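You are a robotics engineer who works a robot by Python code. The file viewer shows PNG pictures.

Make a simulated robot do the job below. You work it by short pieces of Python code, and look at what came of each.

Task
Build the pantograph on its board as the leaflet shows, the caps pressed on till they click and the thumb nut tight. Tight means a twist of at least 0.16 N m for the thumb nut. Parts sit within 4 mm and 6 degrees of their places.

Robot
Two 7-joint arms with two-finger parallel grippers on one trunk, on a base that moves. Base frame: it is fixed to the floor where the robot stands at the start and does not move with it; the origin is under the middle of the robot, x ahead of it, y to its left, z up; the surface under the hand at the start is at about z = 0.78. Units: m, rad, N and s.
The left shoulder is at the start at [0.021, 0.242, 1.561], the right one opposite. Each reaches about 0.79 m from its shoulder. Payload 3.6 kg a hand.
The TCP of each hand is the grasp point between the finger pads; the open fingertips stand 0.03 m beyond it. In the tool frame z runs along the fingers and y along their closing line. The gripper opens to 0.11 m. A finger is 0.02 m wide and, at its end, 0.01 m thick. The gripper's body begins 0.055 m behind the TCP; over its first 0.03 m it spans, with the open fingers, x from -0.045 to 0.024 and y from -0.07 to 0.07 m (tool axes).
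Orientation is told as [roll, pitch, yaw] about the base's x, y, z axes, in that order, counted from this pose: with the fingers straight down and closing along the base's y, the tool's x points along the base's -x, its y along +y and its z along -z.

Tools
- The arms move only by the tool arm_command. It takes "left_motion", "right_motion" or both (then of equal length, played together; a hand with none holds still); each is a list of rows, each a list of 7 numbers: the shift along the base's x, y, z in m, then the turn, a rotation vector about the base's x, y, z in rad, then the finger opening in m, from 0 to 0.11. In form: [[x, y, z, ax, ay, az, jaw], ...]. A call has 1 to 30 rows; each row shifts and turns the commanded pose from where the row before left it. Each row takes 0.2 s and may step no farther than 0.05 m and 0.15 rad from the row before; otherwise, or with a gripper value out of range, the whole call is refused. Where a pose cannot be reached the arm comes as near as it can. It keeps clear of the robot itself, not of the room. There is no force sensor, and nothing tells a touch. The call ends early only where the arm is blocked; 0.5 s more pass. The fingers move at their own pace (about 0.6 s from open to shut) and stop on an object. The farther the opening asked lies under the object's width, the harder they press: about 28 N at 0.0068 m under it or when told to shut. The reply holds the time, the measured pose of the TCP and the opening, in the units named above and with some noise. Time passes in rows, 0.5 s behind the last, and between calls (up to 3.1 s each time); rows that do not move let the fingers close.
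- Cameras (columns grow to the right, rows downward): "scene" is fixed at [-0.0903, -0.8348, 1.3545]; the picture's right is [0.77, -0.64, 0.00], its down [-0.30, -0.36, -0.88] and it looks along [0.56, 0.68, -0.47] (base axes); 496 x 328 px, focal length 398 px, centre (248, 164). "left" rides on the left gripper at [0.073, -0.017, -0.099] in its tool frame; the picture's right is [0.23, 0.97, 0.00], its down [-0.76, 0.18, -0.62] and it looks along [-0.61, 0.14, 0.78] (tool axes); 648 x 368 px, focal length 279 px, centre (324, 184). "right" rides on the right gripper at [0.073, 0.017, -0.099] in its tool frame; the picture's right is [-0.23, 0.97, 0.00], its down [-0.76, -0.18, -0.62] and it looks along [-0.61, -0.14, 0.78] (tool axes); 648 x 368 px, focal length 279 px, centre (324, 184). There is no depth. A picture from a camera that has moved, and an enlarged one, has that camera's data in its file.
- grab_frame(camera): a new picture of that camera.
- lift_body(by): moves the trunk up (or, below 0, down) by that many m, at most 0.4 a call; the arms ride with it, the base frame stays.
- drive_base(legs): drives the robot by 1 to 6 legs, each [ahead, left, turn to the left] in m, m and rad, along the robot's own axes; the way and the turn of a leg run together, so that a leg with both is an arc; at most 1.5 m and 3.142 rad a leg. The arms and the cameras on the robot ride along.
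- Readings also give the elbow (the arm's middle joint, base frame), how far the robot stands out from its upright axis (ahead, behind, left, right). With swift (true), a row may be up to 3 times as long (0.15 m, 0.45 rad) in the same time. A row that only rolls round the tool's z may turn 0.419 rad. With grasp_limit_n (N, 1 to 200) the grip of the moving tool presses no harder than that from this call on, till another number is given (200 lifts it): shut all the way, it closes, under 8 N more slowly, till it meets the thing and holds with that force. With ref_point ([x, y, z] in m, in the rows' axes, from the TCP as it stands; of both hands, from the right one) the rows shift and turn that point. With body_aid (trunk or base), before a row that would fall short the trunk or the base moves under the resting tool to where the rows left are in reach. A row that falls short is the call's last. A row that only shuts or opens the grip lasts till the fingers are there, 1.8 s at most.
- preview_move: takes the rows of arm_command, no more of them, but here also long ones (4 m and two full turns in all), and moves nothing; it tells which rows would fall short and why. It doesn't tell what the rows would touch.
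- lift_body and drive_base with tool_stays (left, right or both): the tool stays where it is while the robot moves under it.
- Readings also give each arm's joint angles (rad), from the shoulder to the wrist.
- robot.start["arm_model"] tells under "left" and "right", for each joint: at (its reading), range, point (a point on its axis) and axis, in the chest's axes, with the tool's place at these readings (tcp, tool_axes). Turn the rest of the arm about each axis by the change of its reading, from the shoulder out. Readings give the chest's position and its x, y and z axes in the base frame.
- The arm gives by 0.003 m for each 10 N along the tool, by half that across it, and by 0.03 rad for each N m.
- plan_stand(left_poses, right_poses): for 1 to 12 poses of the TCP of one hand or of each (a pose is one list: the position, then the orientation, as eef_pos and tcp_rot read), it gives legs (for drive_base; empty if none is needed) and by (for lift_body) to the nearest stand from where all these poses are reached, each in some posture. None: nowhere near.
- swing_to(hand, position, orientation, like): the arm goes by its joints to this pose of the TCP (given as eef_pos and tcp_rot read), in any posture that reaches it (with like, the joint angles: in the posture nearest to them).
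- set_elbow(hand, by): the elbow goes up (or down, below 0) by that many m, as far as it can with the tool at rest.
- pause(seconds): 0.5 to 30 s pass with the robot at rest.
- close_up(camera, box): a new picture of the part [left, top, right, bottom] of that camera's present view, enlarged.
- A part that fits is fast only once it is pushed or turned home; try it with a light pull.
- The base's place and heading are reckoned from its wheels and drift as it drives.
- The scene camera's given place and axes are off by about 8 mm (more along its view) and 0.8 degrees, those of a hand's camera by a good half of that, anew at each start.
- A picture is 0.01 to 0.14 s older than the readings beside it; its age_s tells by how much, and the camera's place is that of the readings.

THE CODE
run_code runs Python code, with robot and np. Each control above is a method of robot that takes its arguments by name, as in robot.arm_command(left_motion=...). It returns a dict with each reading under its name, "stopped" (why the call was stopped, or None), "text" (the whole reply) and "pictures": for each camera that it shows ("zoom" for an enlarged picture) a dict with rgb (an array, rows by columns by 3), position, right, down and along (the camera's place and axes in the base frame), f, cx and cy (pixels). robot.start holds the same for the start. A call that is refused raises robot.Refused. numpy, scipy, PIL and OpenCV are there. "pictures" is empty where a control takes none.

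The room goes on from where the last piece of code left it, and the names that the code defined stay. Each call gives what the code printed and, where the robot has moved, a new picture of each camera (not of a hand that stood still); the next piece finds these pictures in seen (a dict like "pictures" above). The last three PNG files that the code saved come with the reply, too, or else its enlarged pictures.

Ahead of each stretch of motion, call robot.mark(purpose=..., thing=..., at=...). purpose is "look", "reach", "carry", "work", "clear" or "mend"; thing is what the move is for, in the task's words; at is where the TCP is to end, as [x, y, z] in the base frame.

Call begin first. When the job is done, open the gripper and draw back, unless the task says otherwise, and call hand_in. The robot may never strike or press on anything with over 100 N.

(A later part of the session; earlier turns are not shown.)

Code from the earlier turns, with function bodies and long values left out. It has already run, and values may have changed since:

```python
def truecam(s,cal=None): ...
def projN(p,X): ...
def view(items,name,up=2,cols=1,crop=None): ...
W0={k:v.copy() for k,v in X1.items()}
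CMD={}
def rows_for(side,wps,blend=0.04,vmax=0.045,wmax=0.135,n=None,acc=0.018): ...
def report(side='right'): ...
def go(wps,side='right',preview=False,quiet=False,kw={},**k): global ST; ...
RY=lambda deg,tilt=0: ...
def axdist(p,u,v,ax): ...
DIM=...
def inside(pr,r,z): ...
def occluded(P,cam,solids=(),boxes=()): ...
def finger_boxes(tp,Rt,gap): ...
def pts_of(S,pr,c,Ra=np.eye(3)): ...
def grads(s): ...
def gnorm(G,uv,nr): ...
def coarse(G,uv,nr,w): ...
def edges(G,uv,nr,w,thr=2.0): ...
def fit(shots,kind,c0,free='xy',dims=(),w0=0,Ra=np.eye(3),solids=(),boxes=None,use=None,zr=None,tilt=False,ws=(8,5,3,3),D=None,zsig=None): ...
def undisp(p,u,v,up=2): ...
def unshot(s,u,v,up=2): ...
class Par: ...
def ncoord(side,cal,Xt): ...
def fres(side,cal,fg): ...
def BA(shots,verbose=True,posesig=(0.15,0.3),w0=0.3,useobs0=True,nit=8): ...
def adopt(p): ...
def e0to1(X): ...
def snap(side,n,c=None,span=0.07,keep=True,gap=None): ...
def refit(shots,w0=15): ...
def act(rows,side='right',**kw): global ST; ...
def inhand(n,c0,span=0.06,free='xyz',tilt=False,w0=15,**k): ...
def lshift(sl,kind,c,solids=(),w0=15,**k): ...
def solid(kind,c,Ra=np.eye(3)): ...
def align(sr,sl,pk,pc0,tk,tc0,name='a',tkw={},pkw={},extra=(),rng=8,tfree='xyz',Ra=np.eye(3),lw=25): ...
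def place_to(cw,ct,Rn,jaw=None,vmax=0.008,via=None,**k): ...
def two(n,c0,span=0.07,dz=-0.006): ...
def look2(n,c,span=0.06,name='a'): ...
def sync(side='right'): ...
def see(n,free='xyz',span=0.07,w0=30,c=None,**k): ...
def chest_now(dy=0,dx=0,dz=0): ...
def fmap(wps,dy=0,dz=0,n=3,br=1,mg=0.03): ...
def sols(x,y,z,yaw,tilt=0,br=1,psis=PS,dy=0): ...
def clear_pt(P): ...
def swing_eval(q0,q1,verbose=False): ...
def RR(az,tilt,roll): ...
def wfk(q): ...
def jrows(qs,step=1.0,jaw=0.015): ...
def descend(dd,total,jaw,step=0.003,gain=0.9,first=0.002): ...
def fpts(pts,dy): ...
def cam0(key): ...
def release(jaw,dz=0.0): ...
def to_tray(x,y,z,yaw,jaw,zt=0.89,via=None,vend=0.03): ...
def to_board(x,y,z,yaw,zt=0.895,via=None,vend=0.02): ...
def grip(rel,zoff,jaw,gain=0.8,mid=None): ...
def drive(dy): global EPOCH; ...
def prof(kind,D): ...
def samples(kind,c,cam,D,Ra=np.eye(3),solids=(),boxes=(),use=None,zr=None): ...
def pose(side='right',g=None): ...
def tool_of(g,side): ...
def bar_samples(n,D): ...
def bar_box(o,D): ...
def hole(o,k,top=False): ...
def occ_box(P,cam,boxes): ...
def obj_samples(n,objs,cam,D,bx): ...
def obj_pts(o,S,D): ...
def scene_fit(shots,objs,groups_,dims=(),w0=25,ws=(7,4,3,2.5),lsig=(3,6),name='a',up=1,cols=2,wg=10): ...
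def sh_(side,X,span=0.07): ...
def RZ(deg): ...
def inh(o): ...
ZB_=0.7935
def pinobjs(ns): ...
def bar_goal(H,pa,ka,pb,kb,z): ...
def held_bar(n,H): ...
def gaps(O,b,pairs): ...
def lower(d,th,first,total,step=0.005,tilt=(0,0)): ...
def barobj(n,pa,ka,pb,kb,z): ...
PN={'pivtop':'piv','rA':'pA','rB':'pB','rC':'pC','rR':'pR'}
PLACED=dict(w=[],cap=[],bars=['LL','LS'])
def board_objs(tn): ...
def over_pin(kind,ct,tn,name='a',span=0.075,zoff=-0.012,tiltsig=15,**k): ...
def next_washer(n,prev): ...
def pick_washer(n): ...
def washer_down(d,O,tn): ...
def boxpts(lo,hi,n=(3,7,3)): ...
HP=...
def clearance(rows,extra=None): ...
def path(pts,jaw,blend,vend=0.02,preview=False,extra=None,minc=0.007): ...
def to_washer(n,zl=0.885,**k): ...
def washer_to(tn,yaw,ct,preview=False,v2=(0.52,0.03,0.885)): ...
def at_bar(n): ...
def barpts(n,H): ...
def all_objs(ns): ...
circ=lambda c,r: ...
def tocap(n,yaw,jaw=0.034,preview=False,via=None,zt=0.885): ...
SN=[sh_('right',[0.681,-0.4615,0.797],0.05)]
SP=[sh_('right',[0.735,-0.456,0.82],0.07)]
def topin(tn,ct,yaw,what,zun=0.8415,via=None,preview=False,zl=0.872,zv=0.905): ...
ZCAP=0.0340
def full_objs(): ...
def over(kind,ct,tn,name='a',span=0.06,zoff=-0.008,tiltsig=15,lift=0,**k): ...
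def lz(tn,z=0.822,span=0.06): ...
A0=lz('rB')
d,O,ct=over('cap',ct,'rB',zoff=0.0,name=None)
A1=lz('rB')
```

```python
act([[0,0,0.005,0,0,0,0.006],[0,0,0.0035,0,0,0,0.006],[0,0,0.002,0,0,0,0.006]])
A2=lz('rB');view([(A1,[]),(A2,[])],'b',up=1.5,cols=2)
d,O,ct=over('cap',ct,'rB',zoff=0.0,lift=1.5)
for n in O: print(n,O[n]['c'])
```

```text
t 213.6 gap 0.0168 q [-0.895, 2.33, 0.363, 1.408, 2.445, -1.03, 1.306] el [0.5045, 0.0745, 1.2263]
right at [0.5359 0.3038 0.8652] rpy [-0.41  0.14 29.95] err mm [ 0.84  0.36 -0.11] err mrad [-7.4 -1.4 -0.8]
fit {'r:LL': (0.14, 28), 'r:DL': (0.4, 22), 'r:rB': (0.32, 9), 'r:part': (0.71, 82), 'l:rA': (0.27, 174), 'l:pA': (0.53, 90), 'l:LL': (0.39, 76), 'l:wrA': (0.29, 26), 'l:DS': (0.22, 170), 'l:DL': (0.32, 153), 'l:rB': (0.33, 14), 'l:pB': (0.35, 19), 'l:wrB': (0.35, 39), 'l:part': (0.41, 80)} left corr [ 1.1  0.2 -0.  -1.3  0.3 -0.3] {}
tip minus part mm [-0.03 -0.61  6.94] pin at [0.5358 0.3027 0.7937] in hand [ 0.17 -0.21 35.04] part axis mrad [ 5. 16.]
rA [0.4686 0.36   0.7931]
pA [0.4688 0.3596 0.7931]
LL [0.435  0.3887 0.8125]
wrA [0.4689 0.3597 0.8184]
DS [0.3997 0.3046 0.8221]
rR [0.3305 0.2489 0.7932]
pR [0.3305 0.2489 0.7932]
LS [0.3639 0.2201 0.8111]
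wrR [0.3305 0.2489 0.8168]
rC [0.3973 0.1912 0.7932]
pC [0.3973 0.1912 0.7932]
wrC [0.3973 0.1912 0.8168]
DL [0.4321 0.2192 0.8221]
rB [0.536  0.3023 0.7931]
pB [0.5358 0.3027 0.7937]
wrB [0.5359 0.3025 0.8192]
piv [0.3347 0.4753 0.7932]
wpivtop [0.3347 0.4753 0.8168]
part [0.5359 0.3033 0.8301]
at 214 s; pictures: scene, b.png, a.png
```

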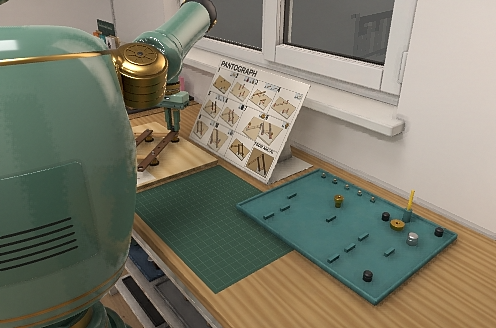

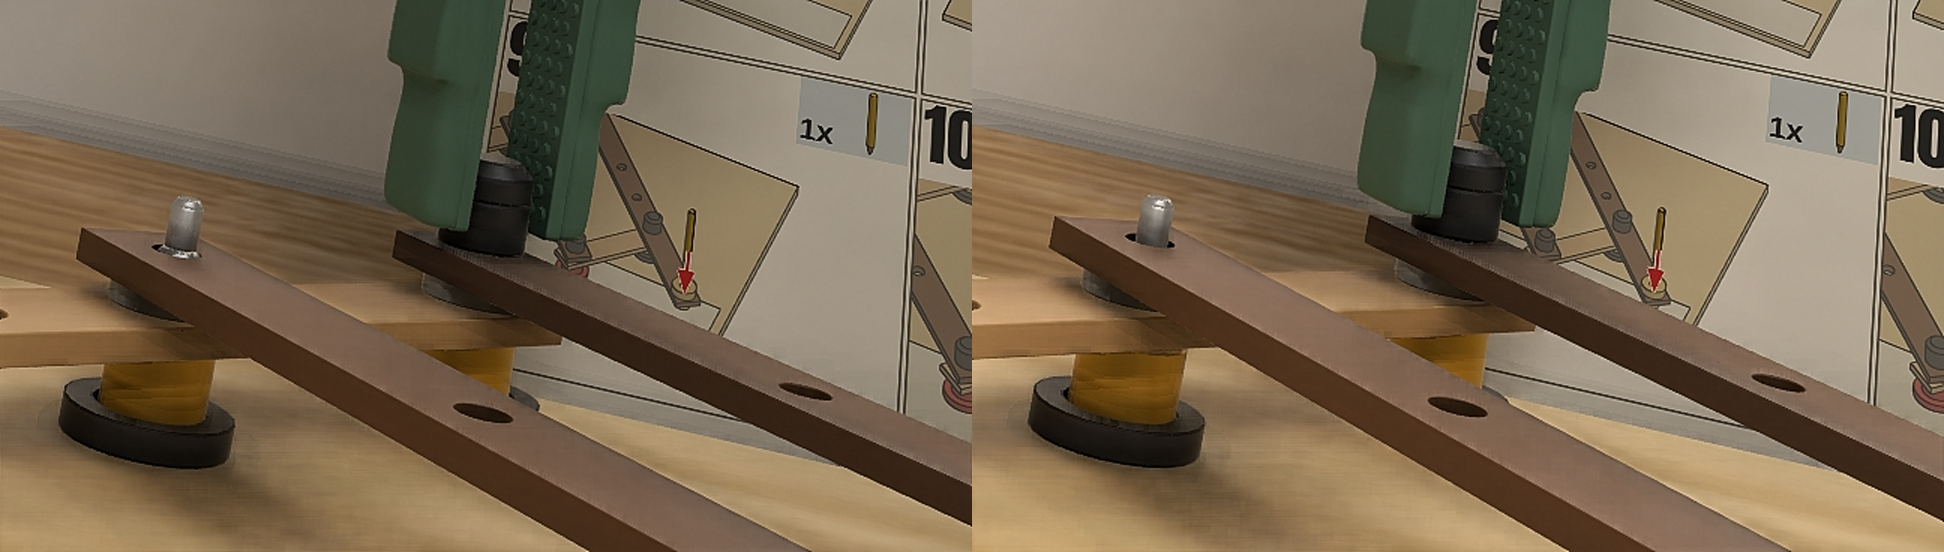

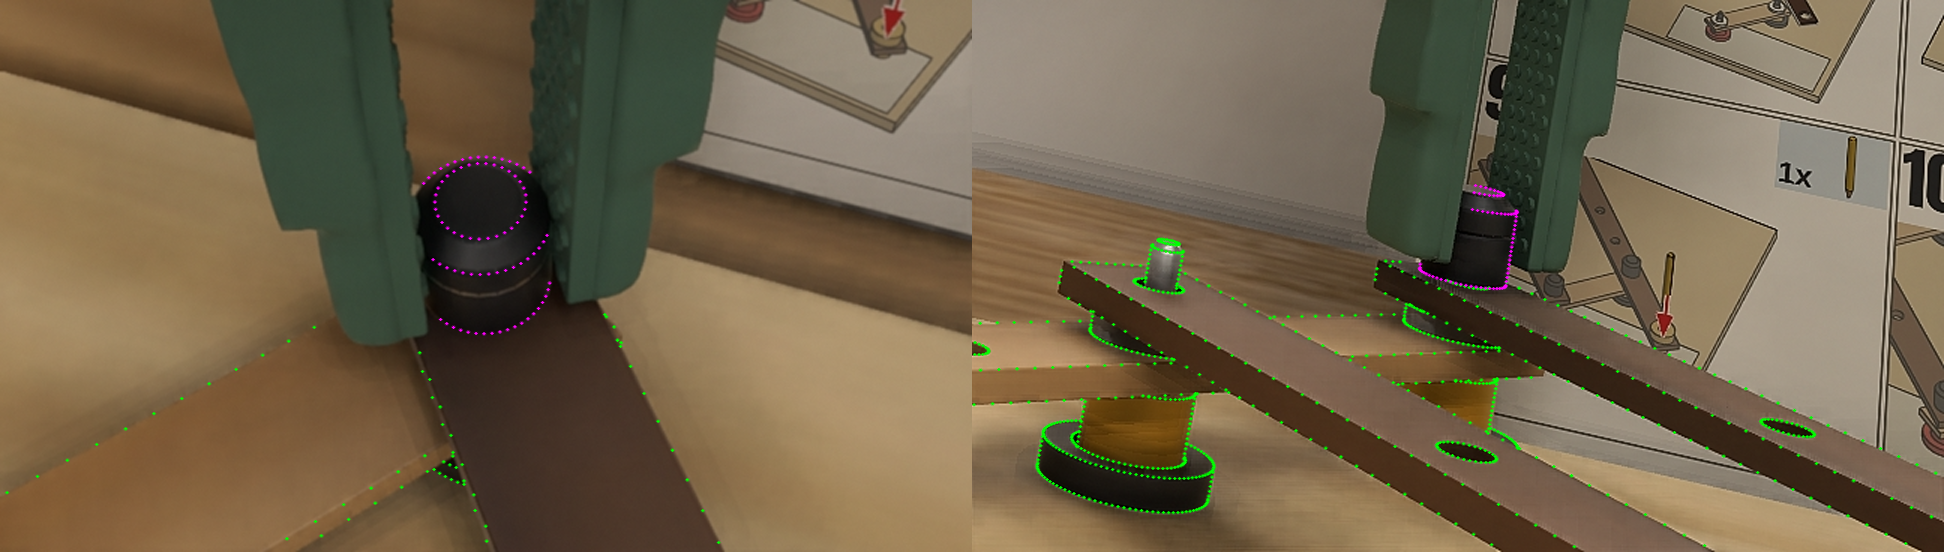

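```python
act([[0,-0.0005,-0.0028,0,0,0,0.006]])
robot.mark(purpose='clear',thing='black cap',at=[0.536,0.302,0.89])
release(0.032);PLACED['cap'].append('rB')
A3=lz('rB');view([(A0,[]),(A3,[])],'b',up=1.5,cols=2)
for yw in(30,60,90): print(yw,tocap('cap3',yw,jaw=0.032,preview=True,zt=0.893))
```

```text
t 214.1 gap 0.0168 q [-0.902, 2.33, 0.365, 1.408, 2.442, -1.023, 1.304] el [0.5092, 0.0755, 1.2271]
right at [0.5357 0.3027 0.8624] rpy [-0.29  0.05 29.95] err mm [ 0.7  -0.29 -0.05] err mrad [-4.9 -1.7 -1. ]
t 214.6 gap 0.0316 q [-0.902, 2.328, 0.363, 1.41, 2.44, -1.021, 1.304] el [0.5092, 0.0755, 1.2271]
right at [0.5359 0.3022 0.8629] rpy [-0.32  0.08 29.94] err mm [ 0.88 -0.75  0.42] err mrad [-5.5 -1.7 -1.1]
23 rows, clearance {'leaflet': 0.051, 'sill': 0.084, 'pencil': 0.001, 'left': 0.25}
30 every row is in reach
23 rows, clearance {'leaflet': 0.051, 'sill': 0.075, 'pencil': 0.0, 'left': 0.251}
60 every row is in reach
23 rows, clearance {'leaflet': 0.051, 'sill': 0.056, 'pencil': 0.007, 'left': 0.252}
90 every row is in reach
at 215 s; pictures: scene, right, b.png
```

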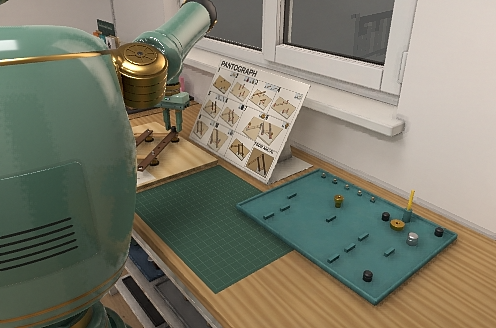

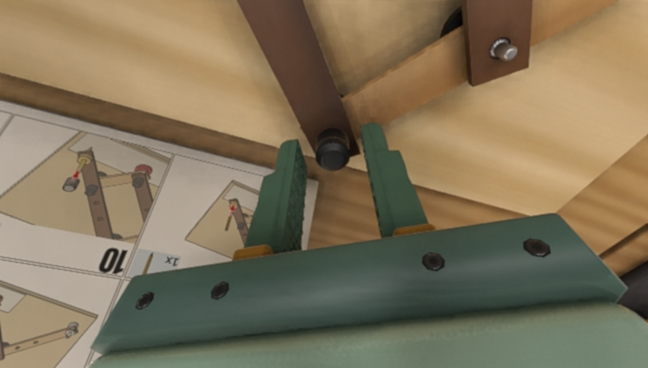

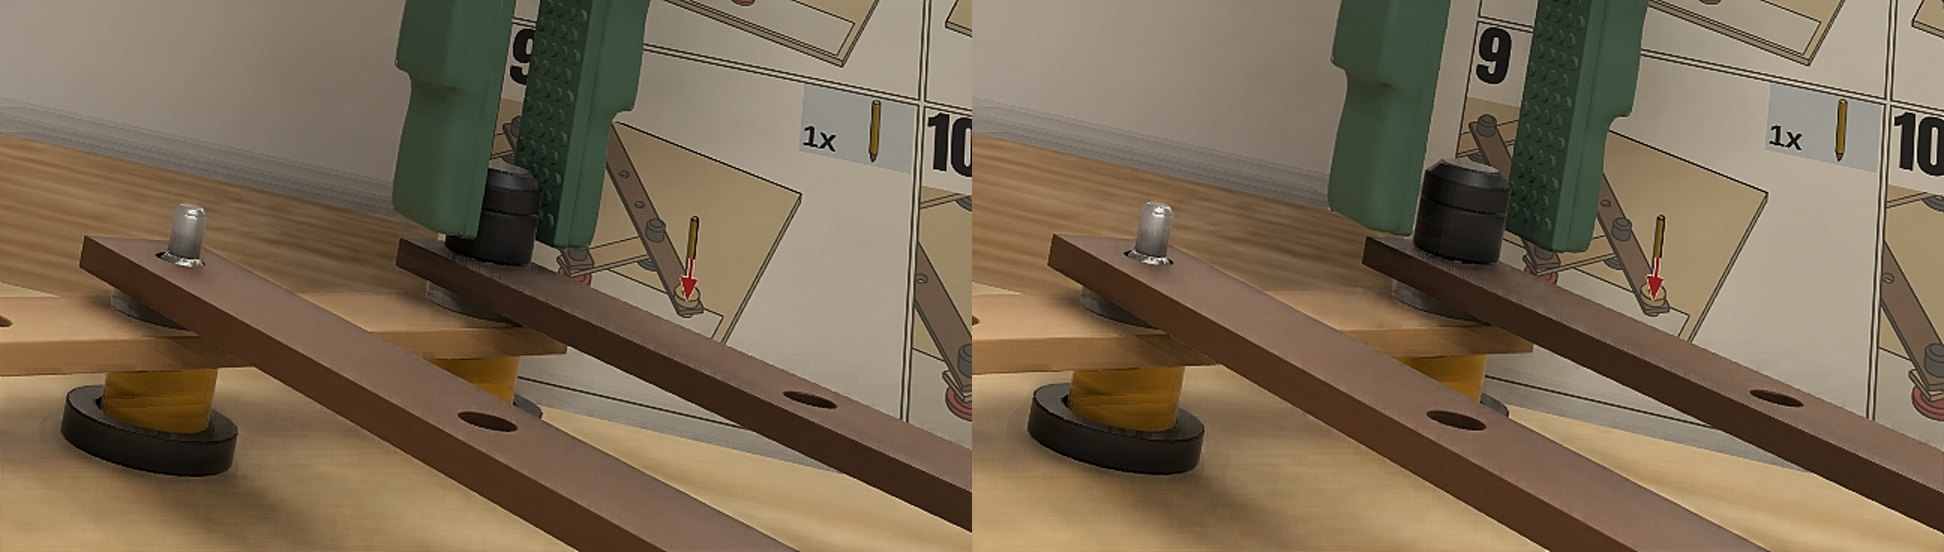

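```python
for yw in(100,110,120,135): print(yw,tocap('cap3',yw,jaw=0.032,preview=True,zt=0.893))
print(HP.min(0),HP.max(0),len(HP))
```

```text
23 rows, clearance {'leaflet': 0.051, 'sill': 0.054, 'pencil': 0.012, 'left': 0.252}
100 every row is in reach
23 rows, clearance {'leaflet': 0.051, 'sill': 0.055, 'pencil': 0.018, 'left': 0.252}
110 every row is in reach
23 rows, clearance {'leaflet': 0.051, 'sill': 0.058, 'pencil': 0.02, 'left': 0.252}
120 every row is in reach
23 rows, clearance {'leaflet': 0.051, 'sill': 0.055, 'pencil': 0.022, 'left': 0.253}
135 every row is in reach
[-0.0509 -0.071  -0.22  ] [0.11  0.071 0.03 ] 542
at 215 s; pictures: scene
```

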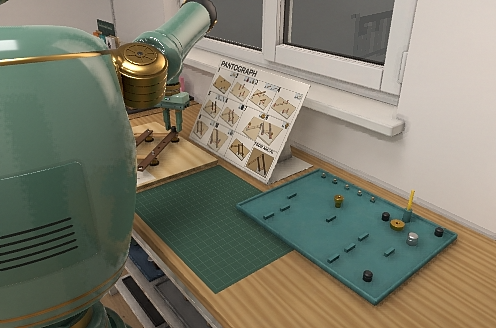

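```python
tocap('cap3',102,jaw=0.032,zt=0.893)
f=see('cap3');view(f['items'],'a',up=1.5)
```

```text
23 rows, clearance {'leaflet': 0.051, 'sill': 0.054, 'pencil': 0.014, 'left': 0.252}
t 219.7 rows 23 gap 0.0316 q [1.751, 2.37, -2.22, 0.874, 2.384, -1.279, -1.644] el [0.4439, -0.3416, 1.1342] chest [0.012, -0.0693, 1.1546]
right at [ 0.6952 -0.4233  0.8201] rpy [ -0.23  -0.14 101.74] err mm [ 1.45 -0.79 -0.44] err mrad [ 3.2 -3.4 -4.5]
cap3 [ 0.6952 -0.4227  0.787 ] map err [ 1.44 -0.25  0.51] rel to tcp [ -0.01   0.54 -33.04] med 0.65 138
at 220 s; pictures: scene, right, a.png
```

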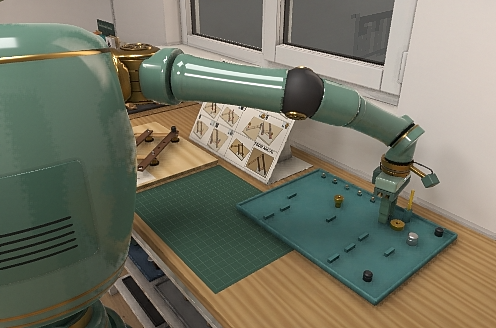

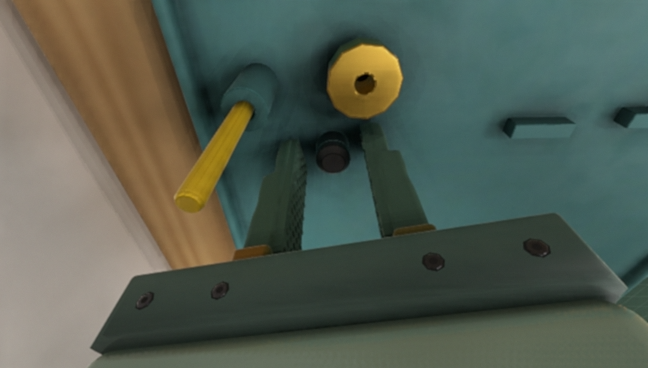

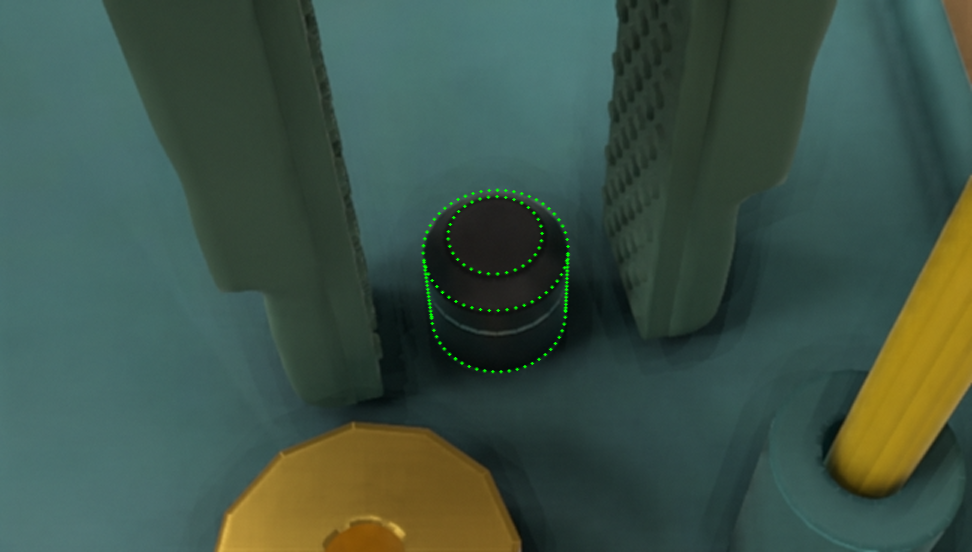

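```python
SN.append(sh_('right',[0.681,-0.4615,0.797],0.05));SP.append(sh_('right',[0.735,-0.456,0.82],0.06));SP.append(sh_('right',[0.731,-0.458,0.86],0.04))
view([(SN[-1],[]),(SP[-2],[]),(SP[-1],[])],'b',up=1.5,cols=2)
grip(f['rel'],0.034,0.006,gain=0.9)
h=inhand('cap3',f['c']);ct=h['ct']
for yw in(20,165): print(yw,topin('rA',ct,yw,'black cap',preview=True))
```

```text
t 220.4 gap 0.0165 q [1.742, 2.37, -2.217, 0.881, 2.384, -1.278, -1.639] el [0.4445, -0.3416, 1.1352]
right at [ 0.6947 -0.4223  0.8211] rpy [ -0.24  -0.04 101.78] err mm [ 0.97 -0.33 -0.29] err mrad [ 1.5 -4.  -3.8]
cap3 in hand mm [-0.37 -0.03 33.71] world [ 0.6948 -0.4219  0.7874] axis mrad [0. 0.] med 0.63 79
23 rows, clearance {'leaflet': 0.077, 'sill': 0.054, 'pencil': 0.015, 'left': 0.186}
20 every row is in reach
23 rows, clearance {'leaflet': 0.073, 'sill': 0.054, 'pencil': 0.015, 'left': 0.255}
165 every row is in reach
at 220 s; pictures: scene, right, b.png
```

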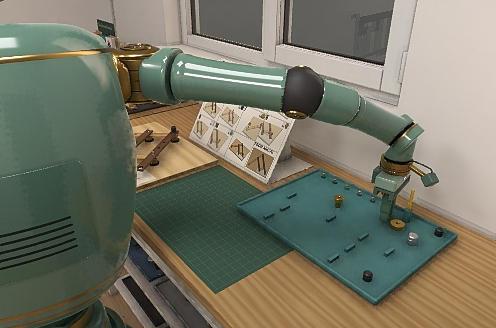

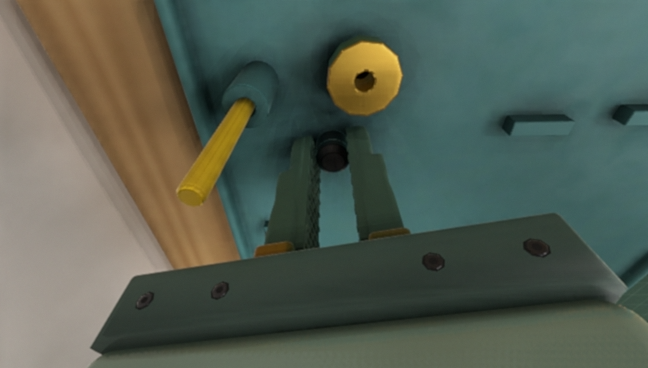

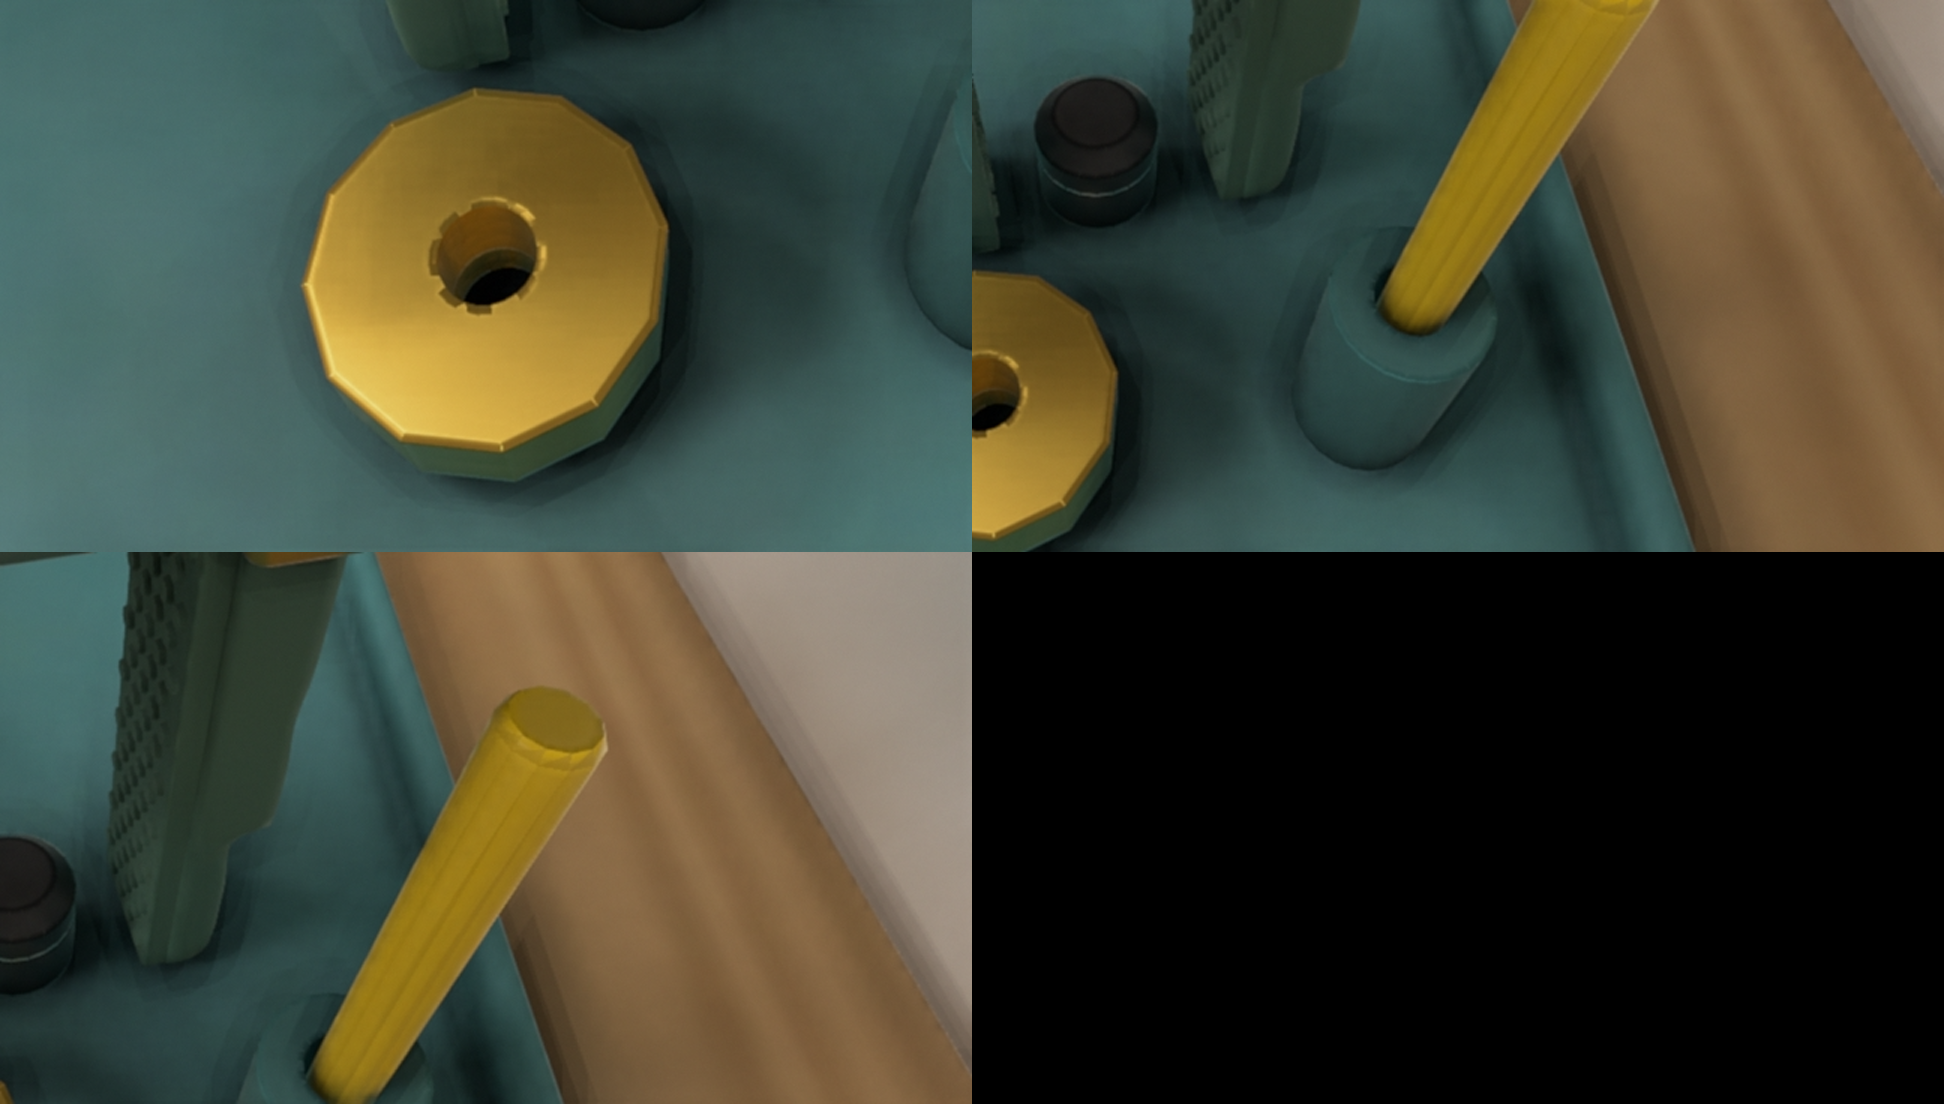

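```python
topin('rA',ct,165,'black cap',zun=0.8405)
d,O,ct=over('cap',ct,'rA')
```

```text
23 rows, clearance {'leaflet': 0.073, 'sill': 0.054, 'pencil': 0.015, 'left': 0.255}
t 226.1 rows 23 gap 0.0165 q [1.04, 0.684, -0.579, 1.333, 1.782, -2.346, -0.342] el [0.4721, 0.0744, 1.0012] chest [0.013, -0.0672, 1.1508]
right at [0.4694 0.3597 0.8738] rpy [ -0.18   0.07 164.93] err mm [ 0.03  0.5  -0.37] err mrad [ 2.8 -2.1 -1.3]
fit {'r:rA': (0.32, 44), 'r:pA': (0.22, 9), 'r:LL': (0.41, 34), 'r:wrA': (0.55, 7), 'r:DS': (0.15, 80), 'r:part': (0.8, 81), 'l:rA': (0.29, 175), 'l:pA': (0.71, 92), 'l:LL': (0.15, 176), 'l:wrA': (0.2, 26), 'l:DS': (0.24, 159), 'l:DL': (0.29, 73), 'l:rB': (0.32, 22), 'l:pB': (0.28, 12), 'l:wrB': (0.28, 35), 'l:crB': (0.41, 124), 'l:part': (0.23, 70)} left corr [ 1.6 -0.2 -0.3 -0.3 -0.5 -0.6] {}
tip minus part mm [-0.55 -0.56 -3.41] pin at [0.469  0.3591 0.7933] in hand [ 0.1   0.13 33.68] part axis mrad [-10.  -3.]
at 226 s; pictures: scene, right, a.png
```

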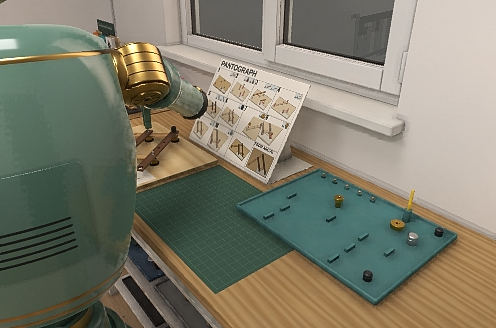

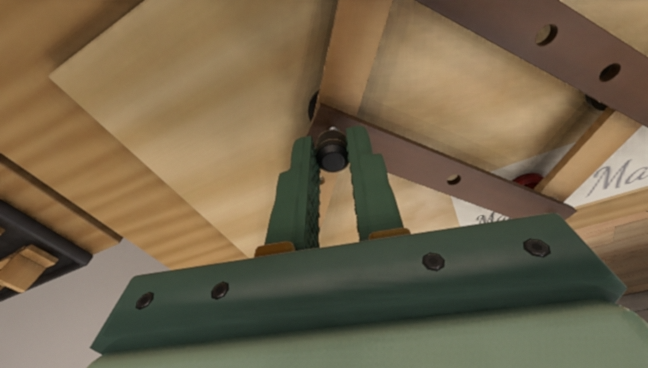

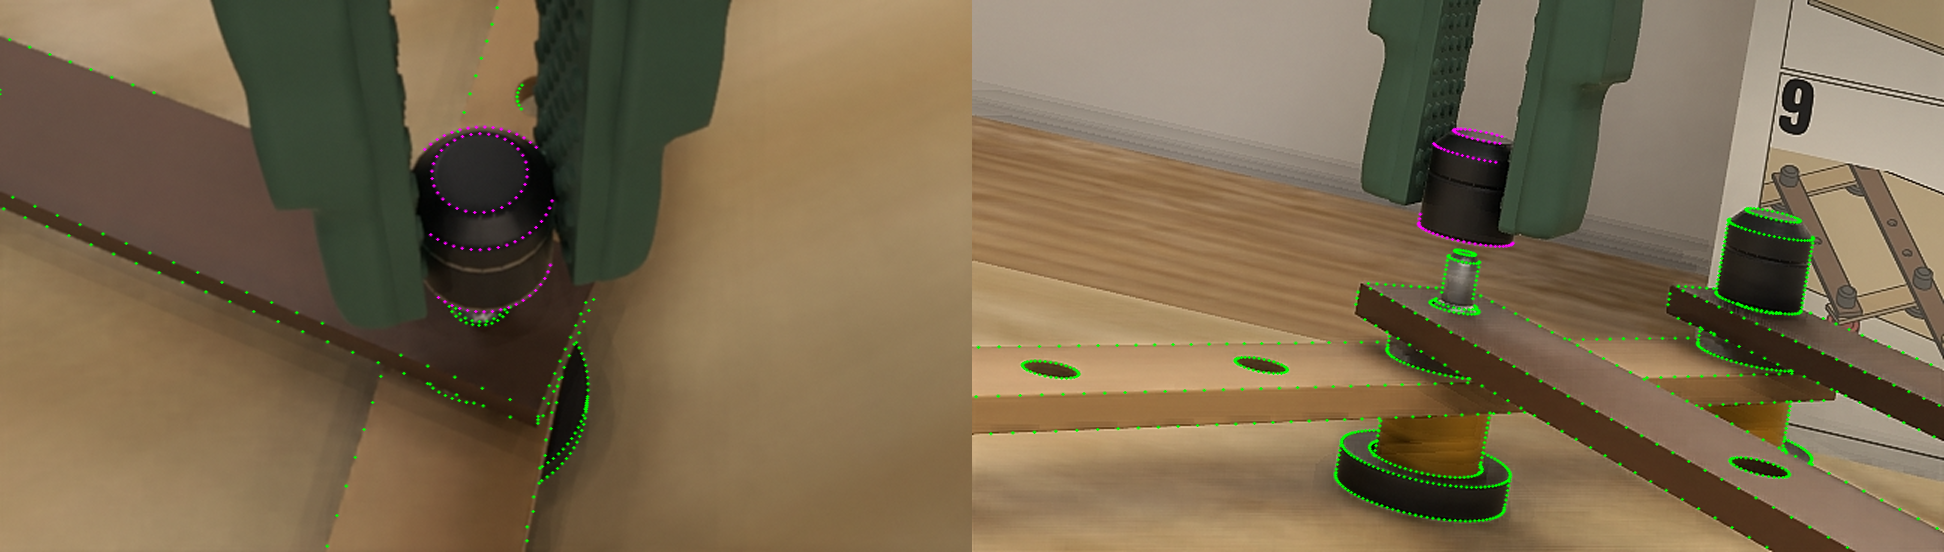

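```python
def press_cap(tn,d,ct):
    j=CMD['right'][2];tp=CMD['right'][0];robot.mark(purpose='work',thing='black cap',at=[float(tp[0]+d[0]),float(tp[1]+d[1]),float(tp[2]+d[2]-0.0092)])
    first=max(-d[2]-0.0015,0.001);rest=-d[2]+0.0092-first
    act([[d[0],d[1],-first,0,0,0,j]]+[[0,0,-rest/3,0,0,0,j]]*3)
    d2,O,ct2=over('cap',ct,tn,zoff=0.0)
    if d2[2]<0.0072: print('NOT ON');return None
    gapz=0.0092-d2[2];A0=lz(tn)
    act([[0,0,-(gapz+0.0075)/3,0,0,0,j]]*3+[[0,0,0,0,0,0,j]])
    d3,O,ct3=over('cap',ct2,tn,zoff=0.0,name=None);A1=lz(tn)
    act([[0,0,0.0045,0,0,0,j],[0,0,0.0035,0,0,0,j],[0,0,0.002,0,0,0,j]])
    A2=lz(tn);view([(A1,[]),(A2,[])],'b',up=1.5,cols=2)
    d4,O,ct4=over('cap',ct3,tn,zoff=0.0,lift=1.5,name=None)
    print('washer rise mm',round((O['w'+tn]['c'][2]-O[tn]['c'][2])*1000-23.6,2));return O
O=press_cap('rA',d,ct)
```

```text
t 227.3 gap 0.0165 q [1.016, 0.675, -0.572, 1.326, 1.74, -2.309, -0.375] el [0.4702, 0.074, 0.9933]
right at [0.469  0.3582 0.8615] rpy [ -0.14   0.05 164.93] err mm [ 0.16 -0.46 -0.1 ] err mrad [ 2.1 -1.4 -1.3]
fit {'r:rA': (0.39, 44), 'r:LL': (0.25, 29), 'r:wrA': (0.75, 6), 'r:DS': (0.2, 55), 'r:part': (0.87, 80), 'l:rA': (0.31, 175), 'l:pA': (1.51, 20), 'l:LL': (0.15, 174), 'l:wrA': (0.26, 26), 'l:DS': (0.23, 152), 'l:DL': (0.22, 74), 'l:rB': (0.44, 22), 'l:pB': (0.25, 12), 'l:wrB': (0.27, 31), 'l:crB': (0.44, 126), 'l:part': (0.4, 67)} left corr [ 2.  -0.9 -0.5 -0.3 -0.5 -0.4] {}
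tip minus part mm [0.01 0.55 8.69] pin at [0.4691 0.3586 0.7933] in hand [ 0.17  0.21 33.53] part axis mrad [-12.   2.]
t 228.1 gap 0.0165 q [1.011, 0.675, -0.567, 1.325, 1.728, -2.295, -0.389] el [0.4699, 0.0722, 0.9961]
right at [0.4693 0.3578 0.8612] rpy [ -0.61  -0.02 165.02] err mm [ 0.45 -0.86  7.58] err mrad [10.3 -2.4  0.4]
fit {'r:rA': (0.27, 43), 'r:LL': (0.33, 28), 'r:wrA': (0.7, 8), 'r:DS': (0.18, 53), 'r:part': (0.76, 78), 'l:rA': (0.29, 175), 'l:pA': (1.71, 19), 'l:LL': (0.15, 174), 'l:wrA': (0.13, 26), 'l:DS': (0.23, 148), 'l:DL': (0.25, 72), 'l:rB': (0.43, 24), 'l:pB': (0.23, 12), 'l:wrB': (0.22, 35), 'l:crB': (0.42, 126), 'l:part': (0.32, 71)} left corr [ 1.8 -0.6  0.3 -0.3 -1.4 -0.5] {}
tip minus part mm [0.14 0.82 8.93] pin at [0.4694 0.3587 0.7932] in hand [ 0.    0.3  33.49] part axis mrad [-8. -1.]
t 228.9 gap 0.0165 q [1.012, 0.682, -0.572, 1.335, 1.742, -2.304, -0.375] el [0.4719, 0.0701, 0.9956]
right at [0.4695 0.3579 0.8619] rpy [ -0.31  -0.07 164.88] err mm [ 0.65 -0.71 -1.66] err mrad [ 5.5 -0.3 -2.1]
fit {'r:rA': (0.25, 44), 'r:LL': (0.29, 28), 'r:wrA': (0.74, 8), 'r:DS': (0.2, 55), 'r:part': (1.0, 78), 'l:rA': (0.28, 173), 'l:pA': (0.54, 21), 'l:LL': (0.26, 173), 'l:wrA': (0.19, 26), 'l:DS': (0.3, 146), 'l:DL': (0.2, 71), 'l:rB': (0.14, 19), 'l:pB': (0.3, 20), 'l:wrB': (0.34, 39), 'l:crB': (0.38, 125), 'l:part': (0.26, 66)} left corr [ 1.1 -0.8  0.6 -1.8 -0.3 -0.5] {}
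tip minus part mm [-0.23  0.33  8.16] pin at [0.4693 0.3582 0.7932] in hand [ 0.18  0.25 33.43] part axis mrad [-10.   1.]
washer rise mm 0.74
at 229 s; pictures: scene, right, a.png, b.png
```

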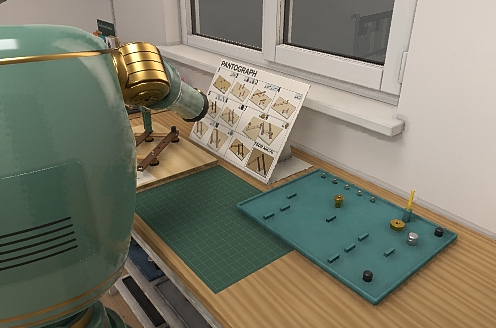

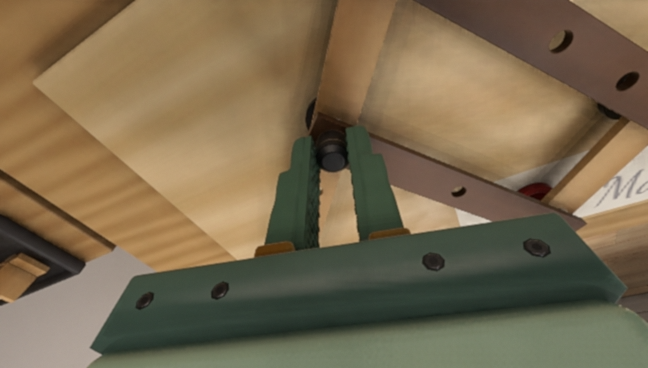

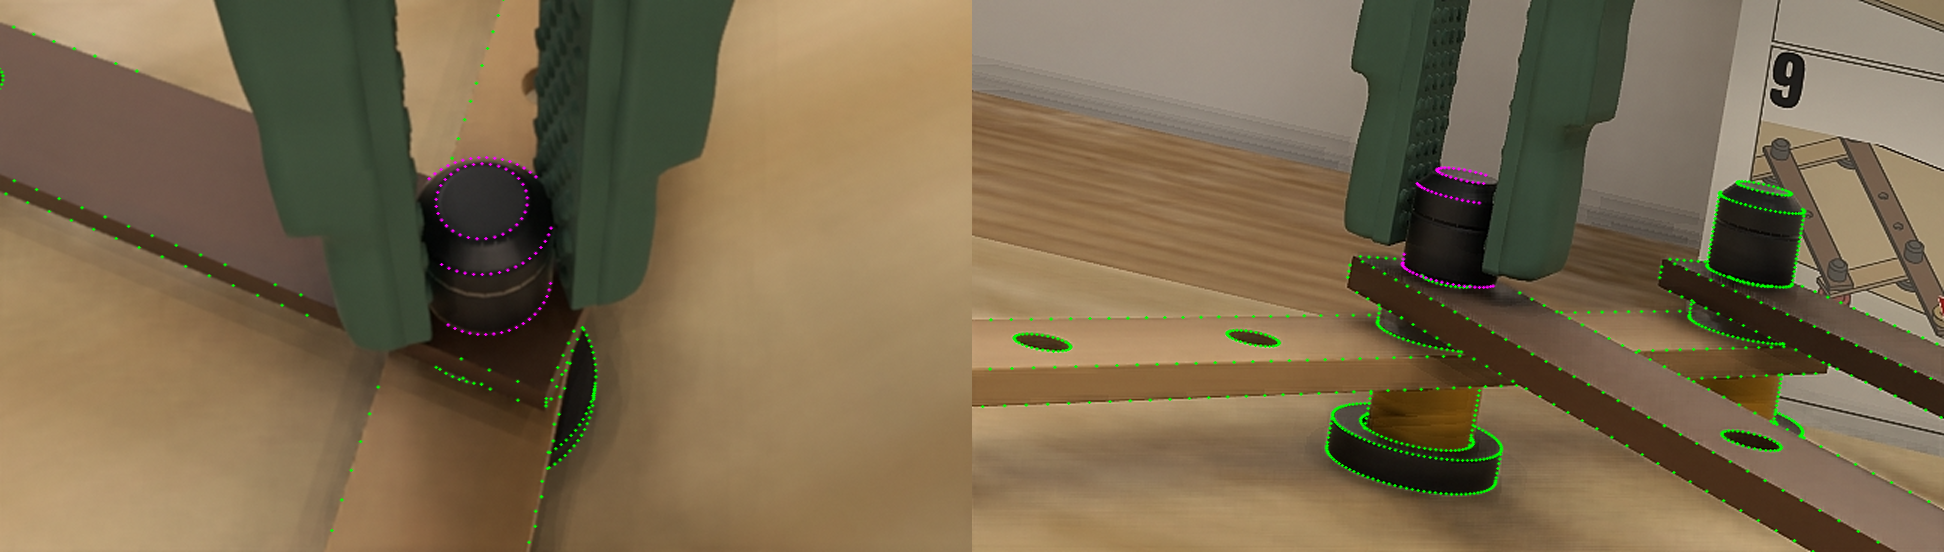

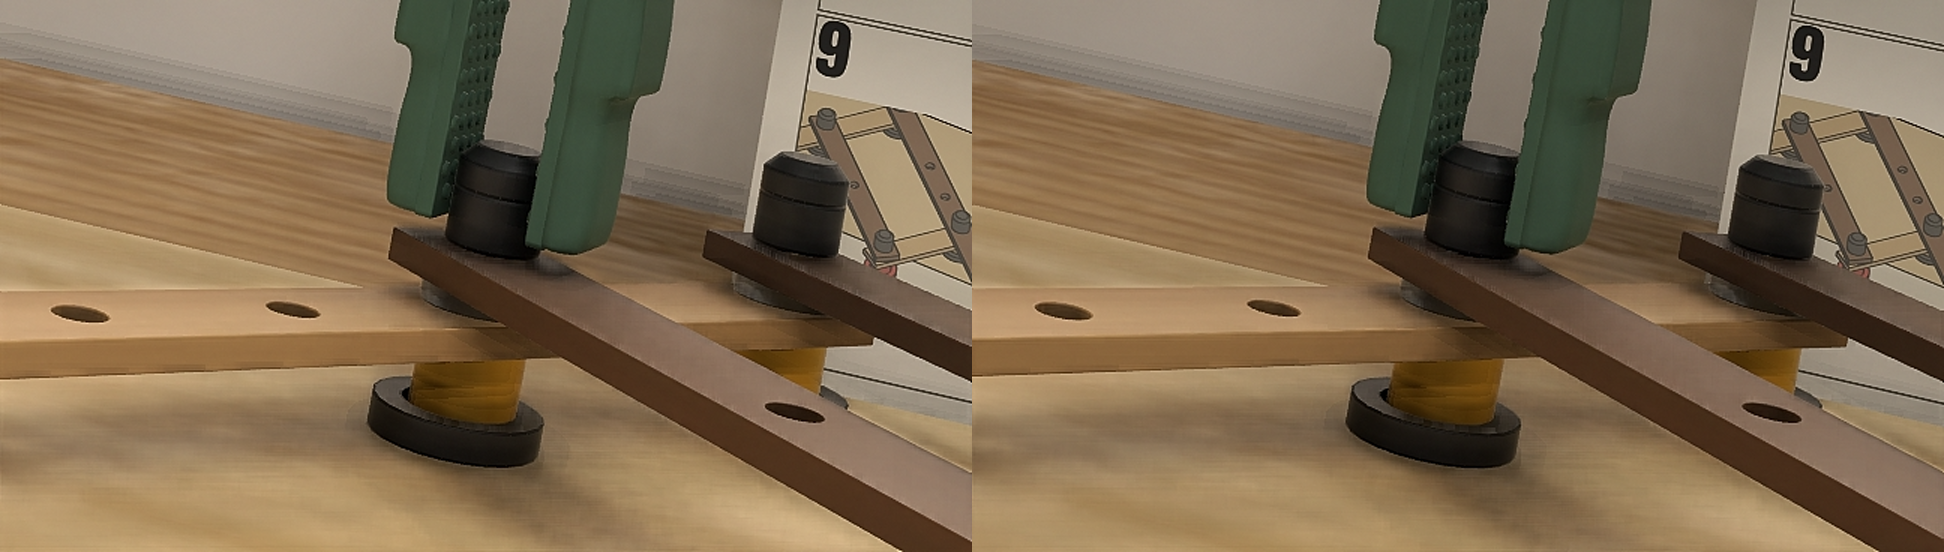

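```python
A1=lz('rA');act([[0,0.0003,0.002,0,0,0,0.006]])
A2=lz('rA');view([(A1,[]),(A2,[])],'b',up=1.5,cols=2)
d4,O,ct4=over('cap',ct,'rA',zoff=0.0,lift=1.5,name=None)
print('washer rise mm',round((O['wrA']['c'][2]-O['rA']['c'][2])*1000-23.6,2),'cap rise',round((O['part']['c'][2]-O['rA']['c'][2])*1000-34.4,2))
```

```text
t 229.5 gap 0.0165 q [1.019, 0.684, -0.576, 1.339, 1.752, -2.313, -0.365] el [0.473, 0.0727, 0.9971]
right at [0.4692 0.3581 0.865 ] rpy [ -0.27   0.12 164.89] err mm [ 0.4  -0.89 -0.56] err mrad [ 4.  -3.3 -2. ]
fit {'r:rA': (0.42, 44), 'r:LL': (0.92, 24), 'r:wrA': (0.39, 8), 'r:DS': (0.21, 54), 'r:part': (0.76, 78), 'l:rA': (0.28, 173), 'l:pA': (0.48, 26), 'l:LL': (0.78, 76), 'l:wrA': (0.49, 14), 'l:DS': (0.66, 64), 'l:DL': (0.25, 60), 'l:rB': (0.38, 14), 'l:pB': (0.34, 22), 'l:crB': (0.31, 125), 'l:part': (0.2, 78)} left corr [ 0.9 -1.4  1.6 -0.3  0.7 -0.5] {}
tip minus part mm [-0.31  0.41  5.28] pin at [0.4692 0.3582 0.794 ] in hand [ 0.29  0.32 32.9 ] part axis mrad [-6. -0.]
washer rise mm 2.34 cap rise 3.83
at 230 s; pictures: scene, b.png
```

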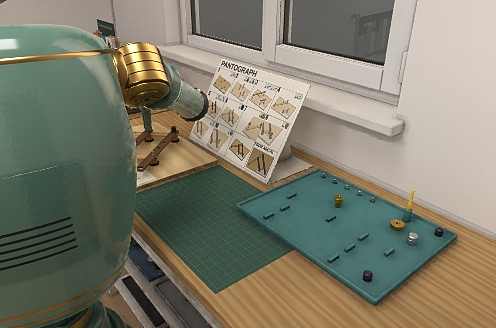

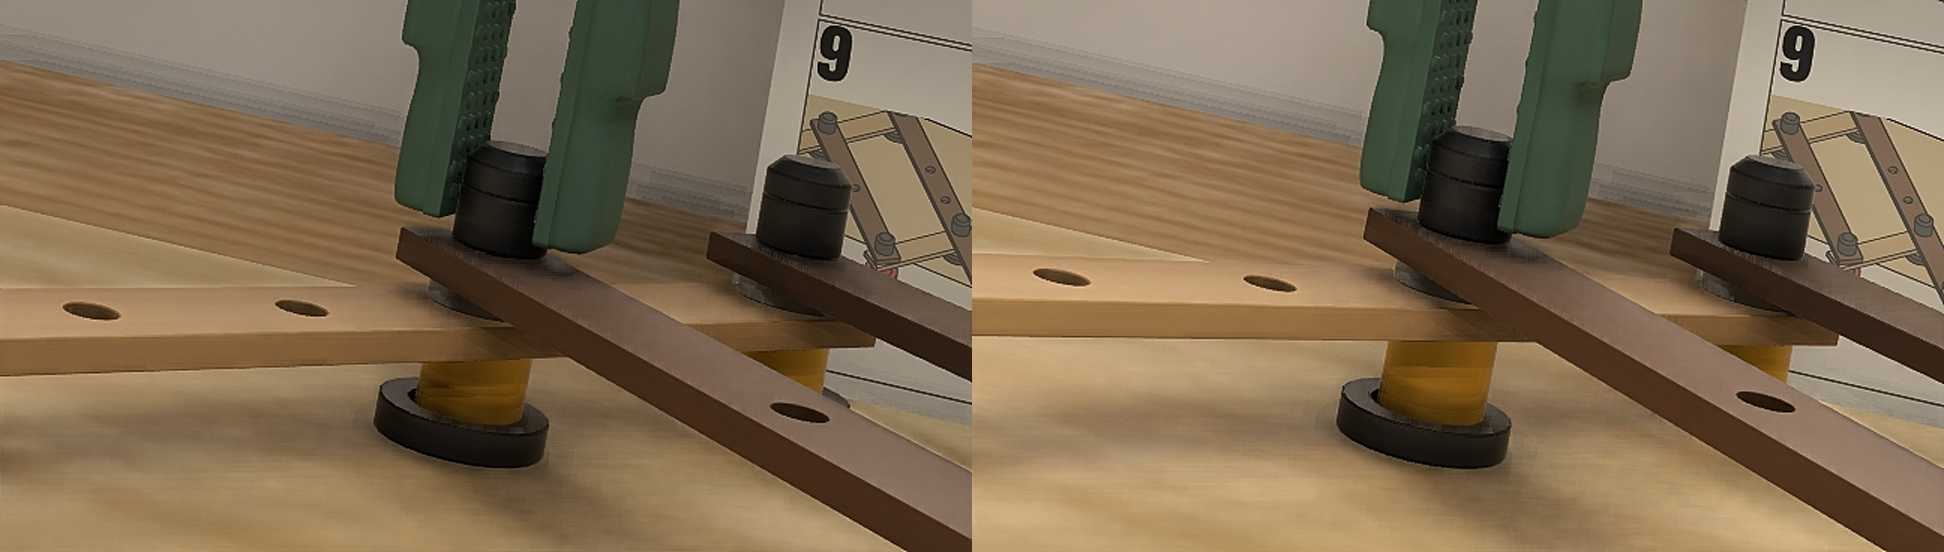

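```python
P1=lz('pivtop')
act([[0,0,-0.002,0,0,0,0.006],[0,0,-0.0015,0,0,0,0.006],[0,0,-0.001,0,0,0,0.006]])
P2=lz('pivtop');A2=lz('rA');view([(P1,[]),(P2,[]),(A2,[])],'b',up=1.5,cols=2)
d4,O,ct4=over('cap',ct,'rA',zoff=0.0,name=None)
```

```text
t 230.3 gap 0.0165 q [1.016, 0.679, -0.572, 1.325, 1.74, -2.302, -0.382] el [0.4701, 0.0724, 0.9967]
right at [0.4702 0.3586 0.8628] rpy [ -0.19  -0.09 164.96] err mm [ 1.42 -0.33  1.67] err mrad [ 3.7  0.6 -0.7]
fit {'r:rA': (0.46, 43), 'r:LL': (0.41, 30), 'r:wrA': (0.44, 6), 'r:DS': (0.17, 54), 'r:part': (0.81, 79), 'l:rA': (0.3, 174), 'l:pA': (1.78, 21), 'l:LL': (0.16, 175), 'l:wrA': (0.19, 28), 'l:DS': (0.25, 147), 'l:DL': (0.25, 74), 'l:rB': (0.47, 22), 'l:pB': (0.22, 12), 'l:wrB': (0.34, 34), 'l:crB': (0.42, 122), 'l:part': (0.41, 70)} left corr [ 2.1 -0.9  1.  -1.3 -1.1 -0.4] {}
tip minus part mm [-0.51  0.68  8.88] pin at [0.4696 0.3592 0.7943] in hand [-0.07  0.21 33.9 ] part axis mrad [-11.   4.]
at 230 s; pictures: scene, right, b.png
```

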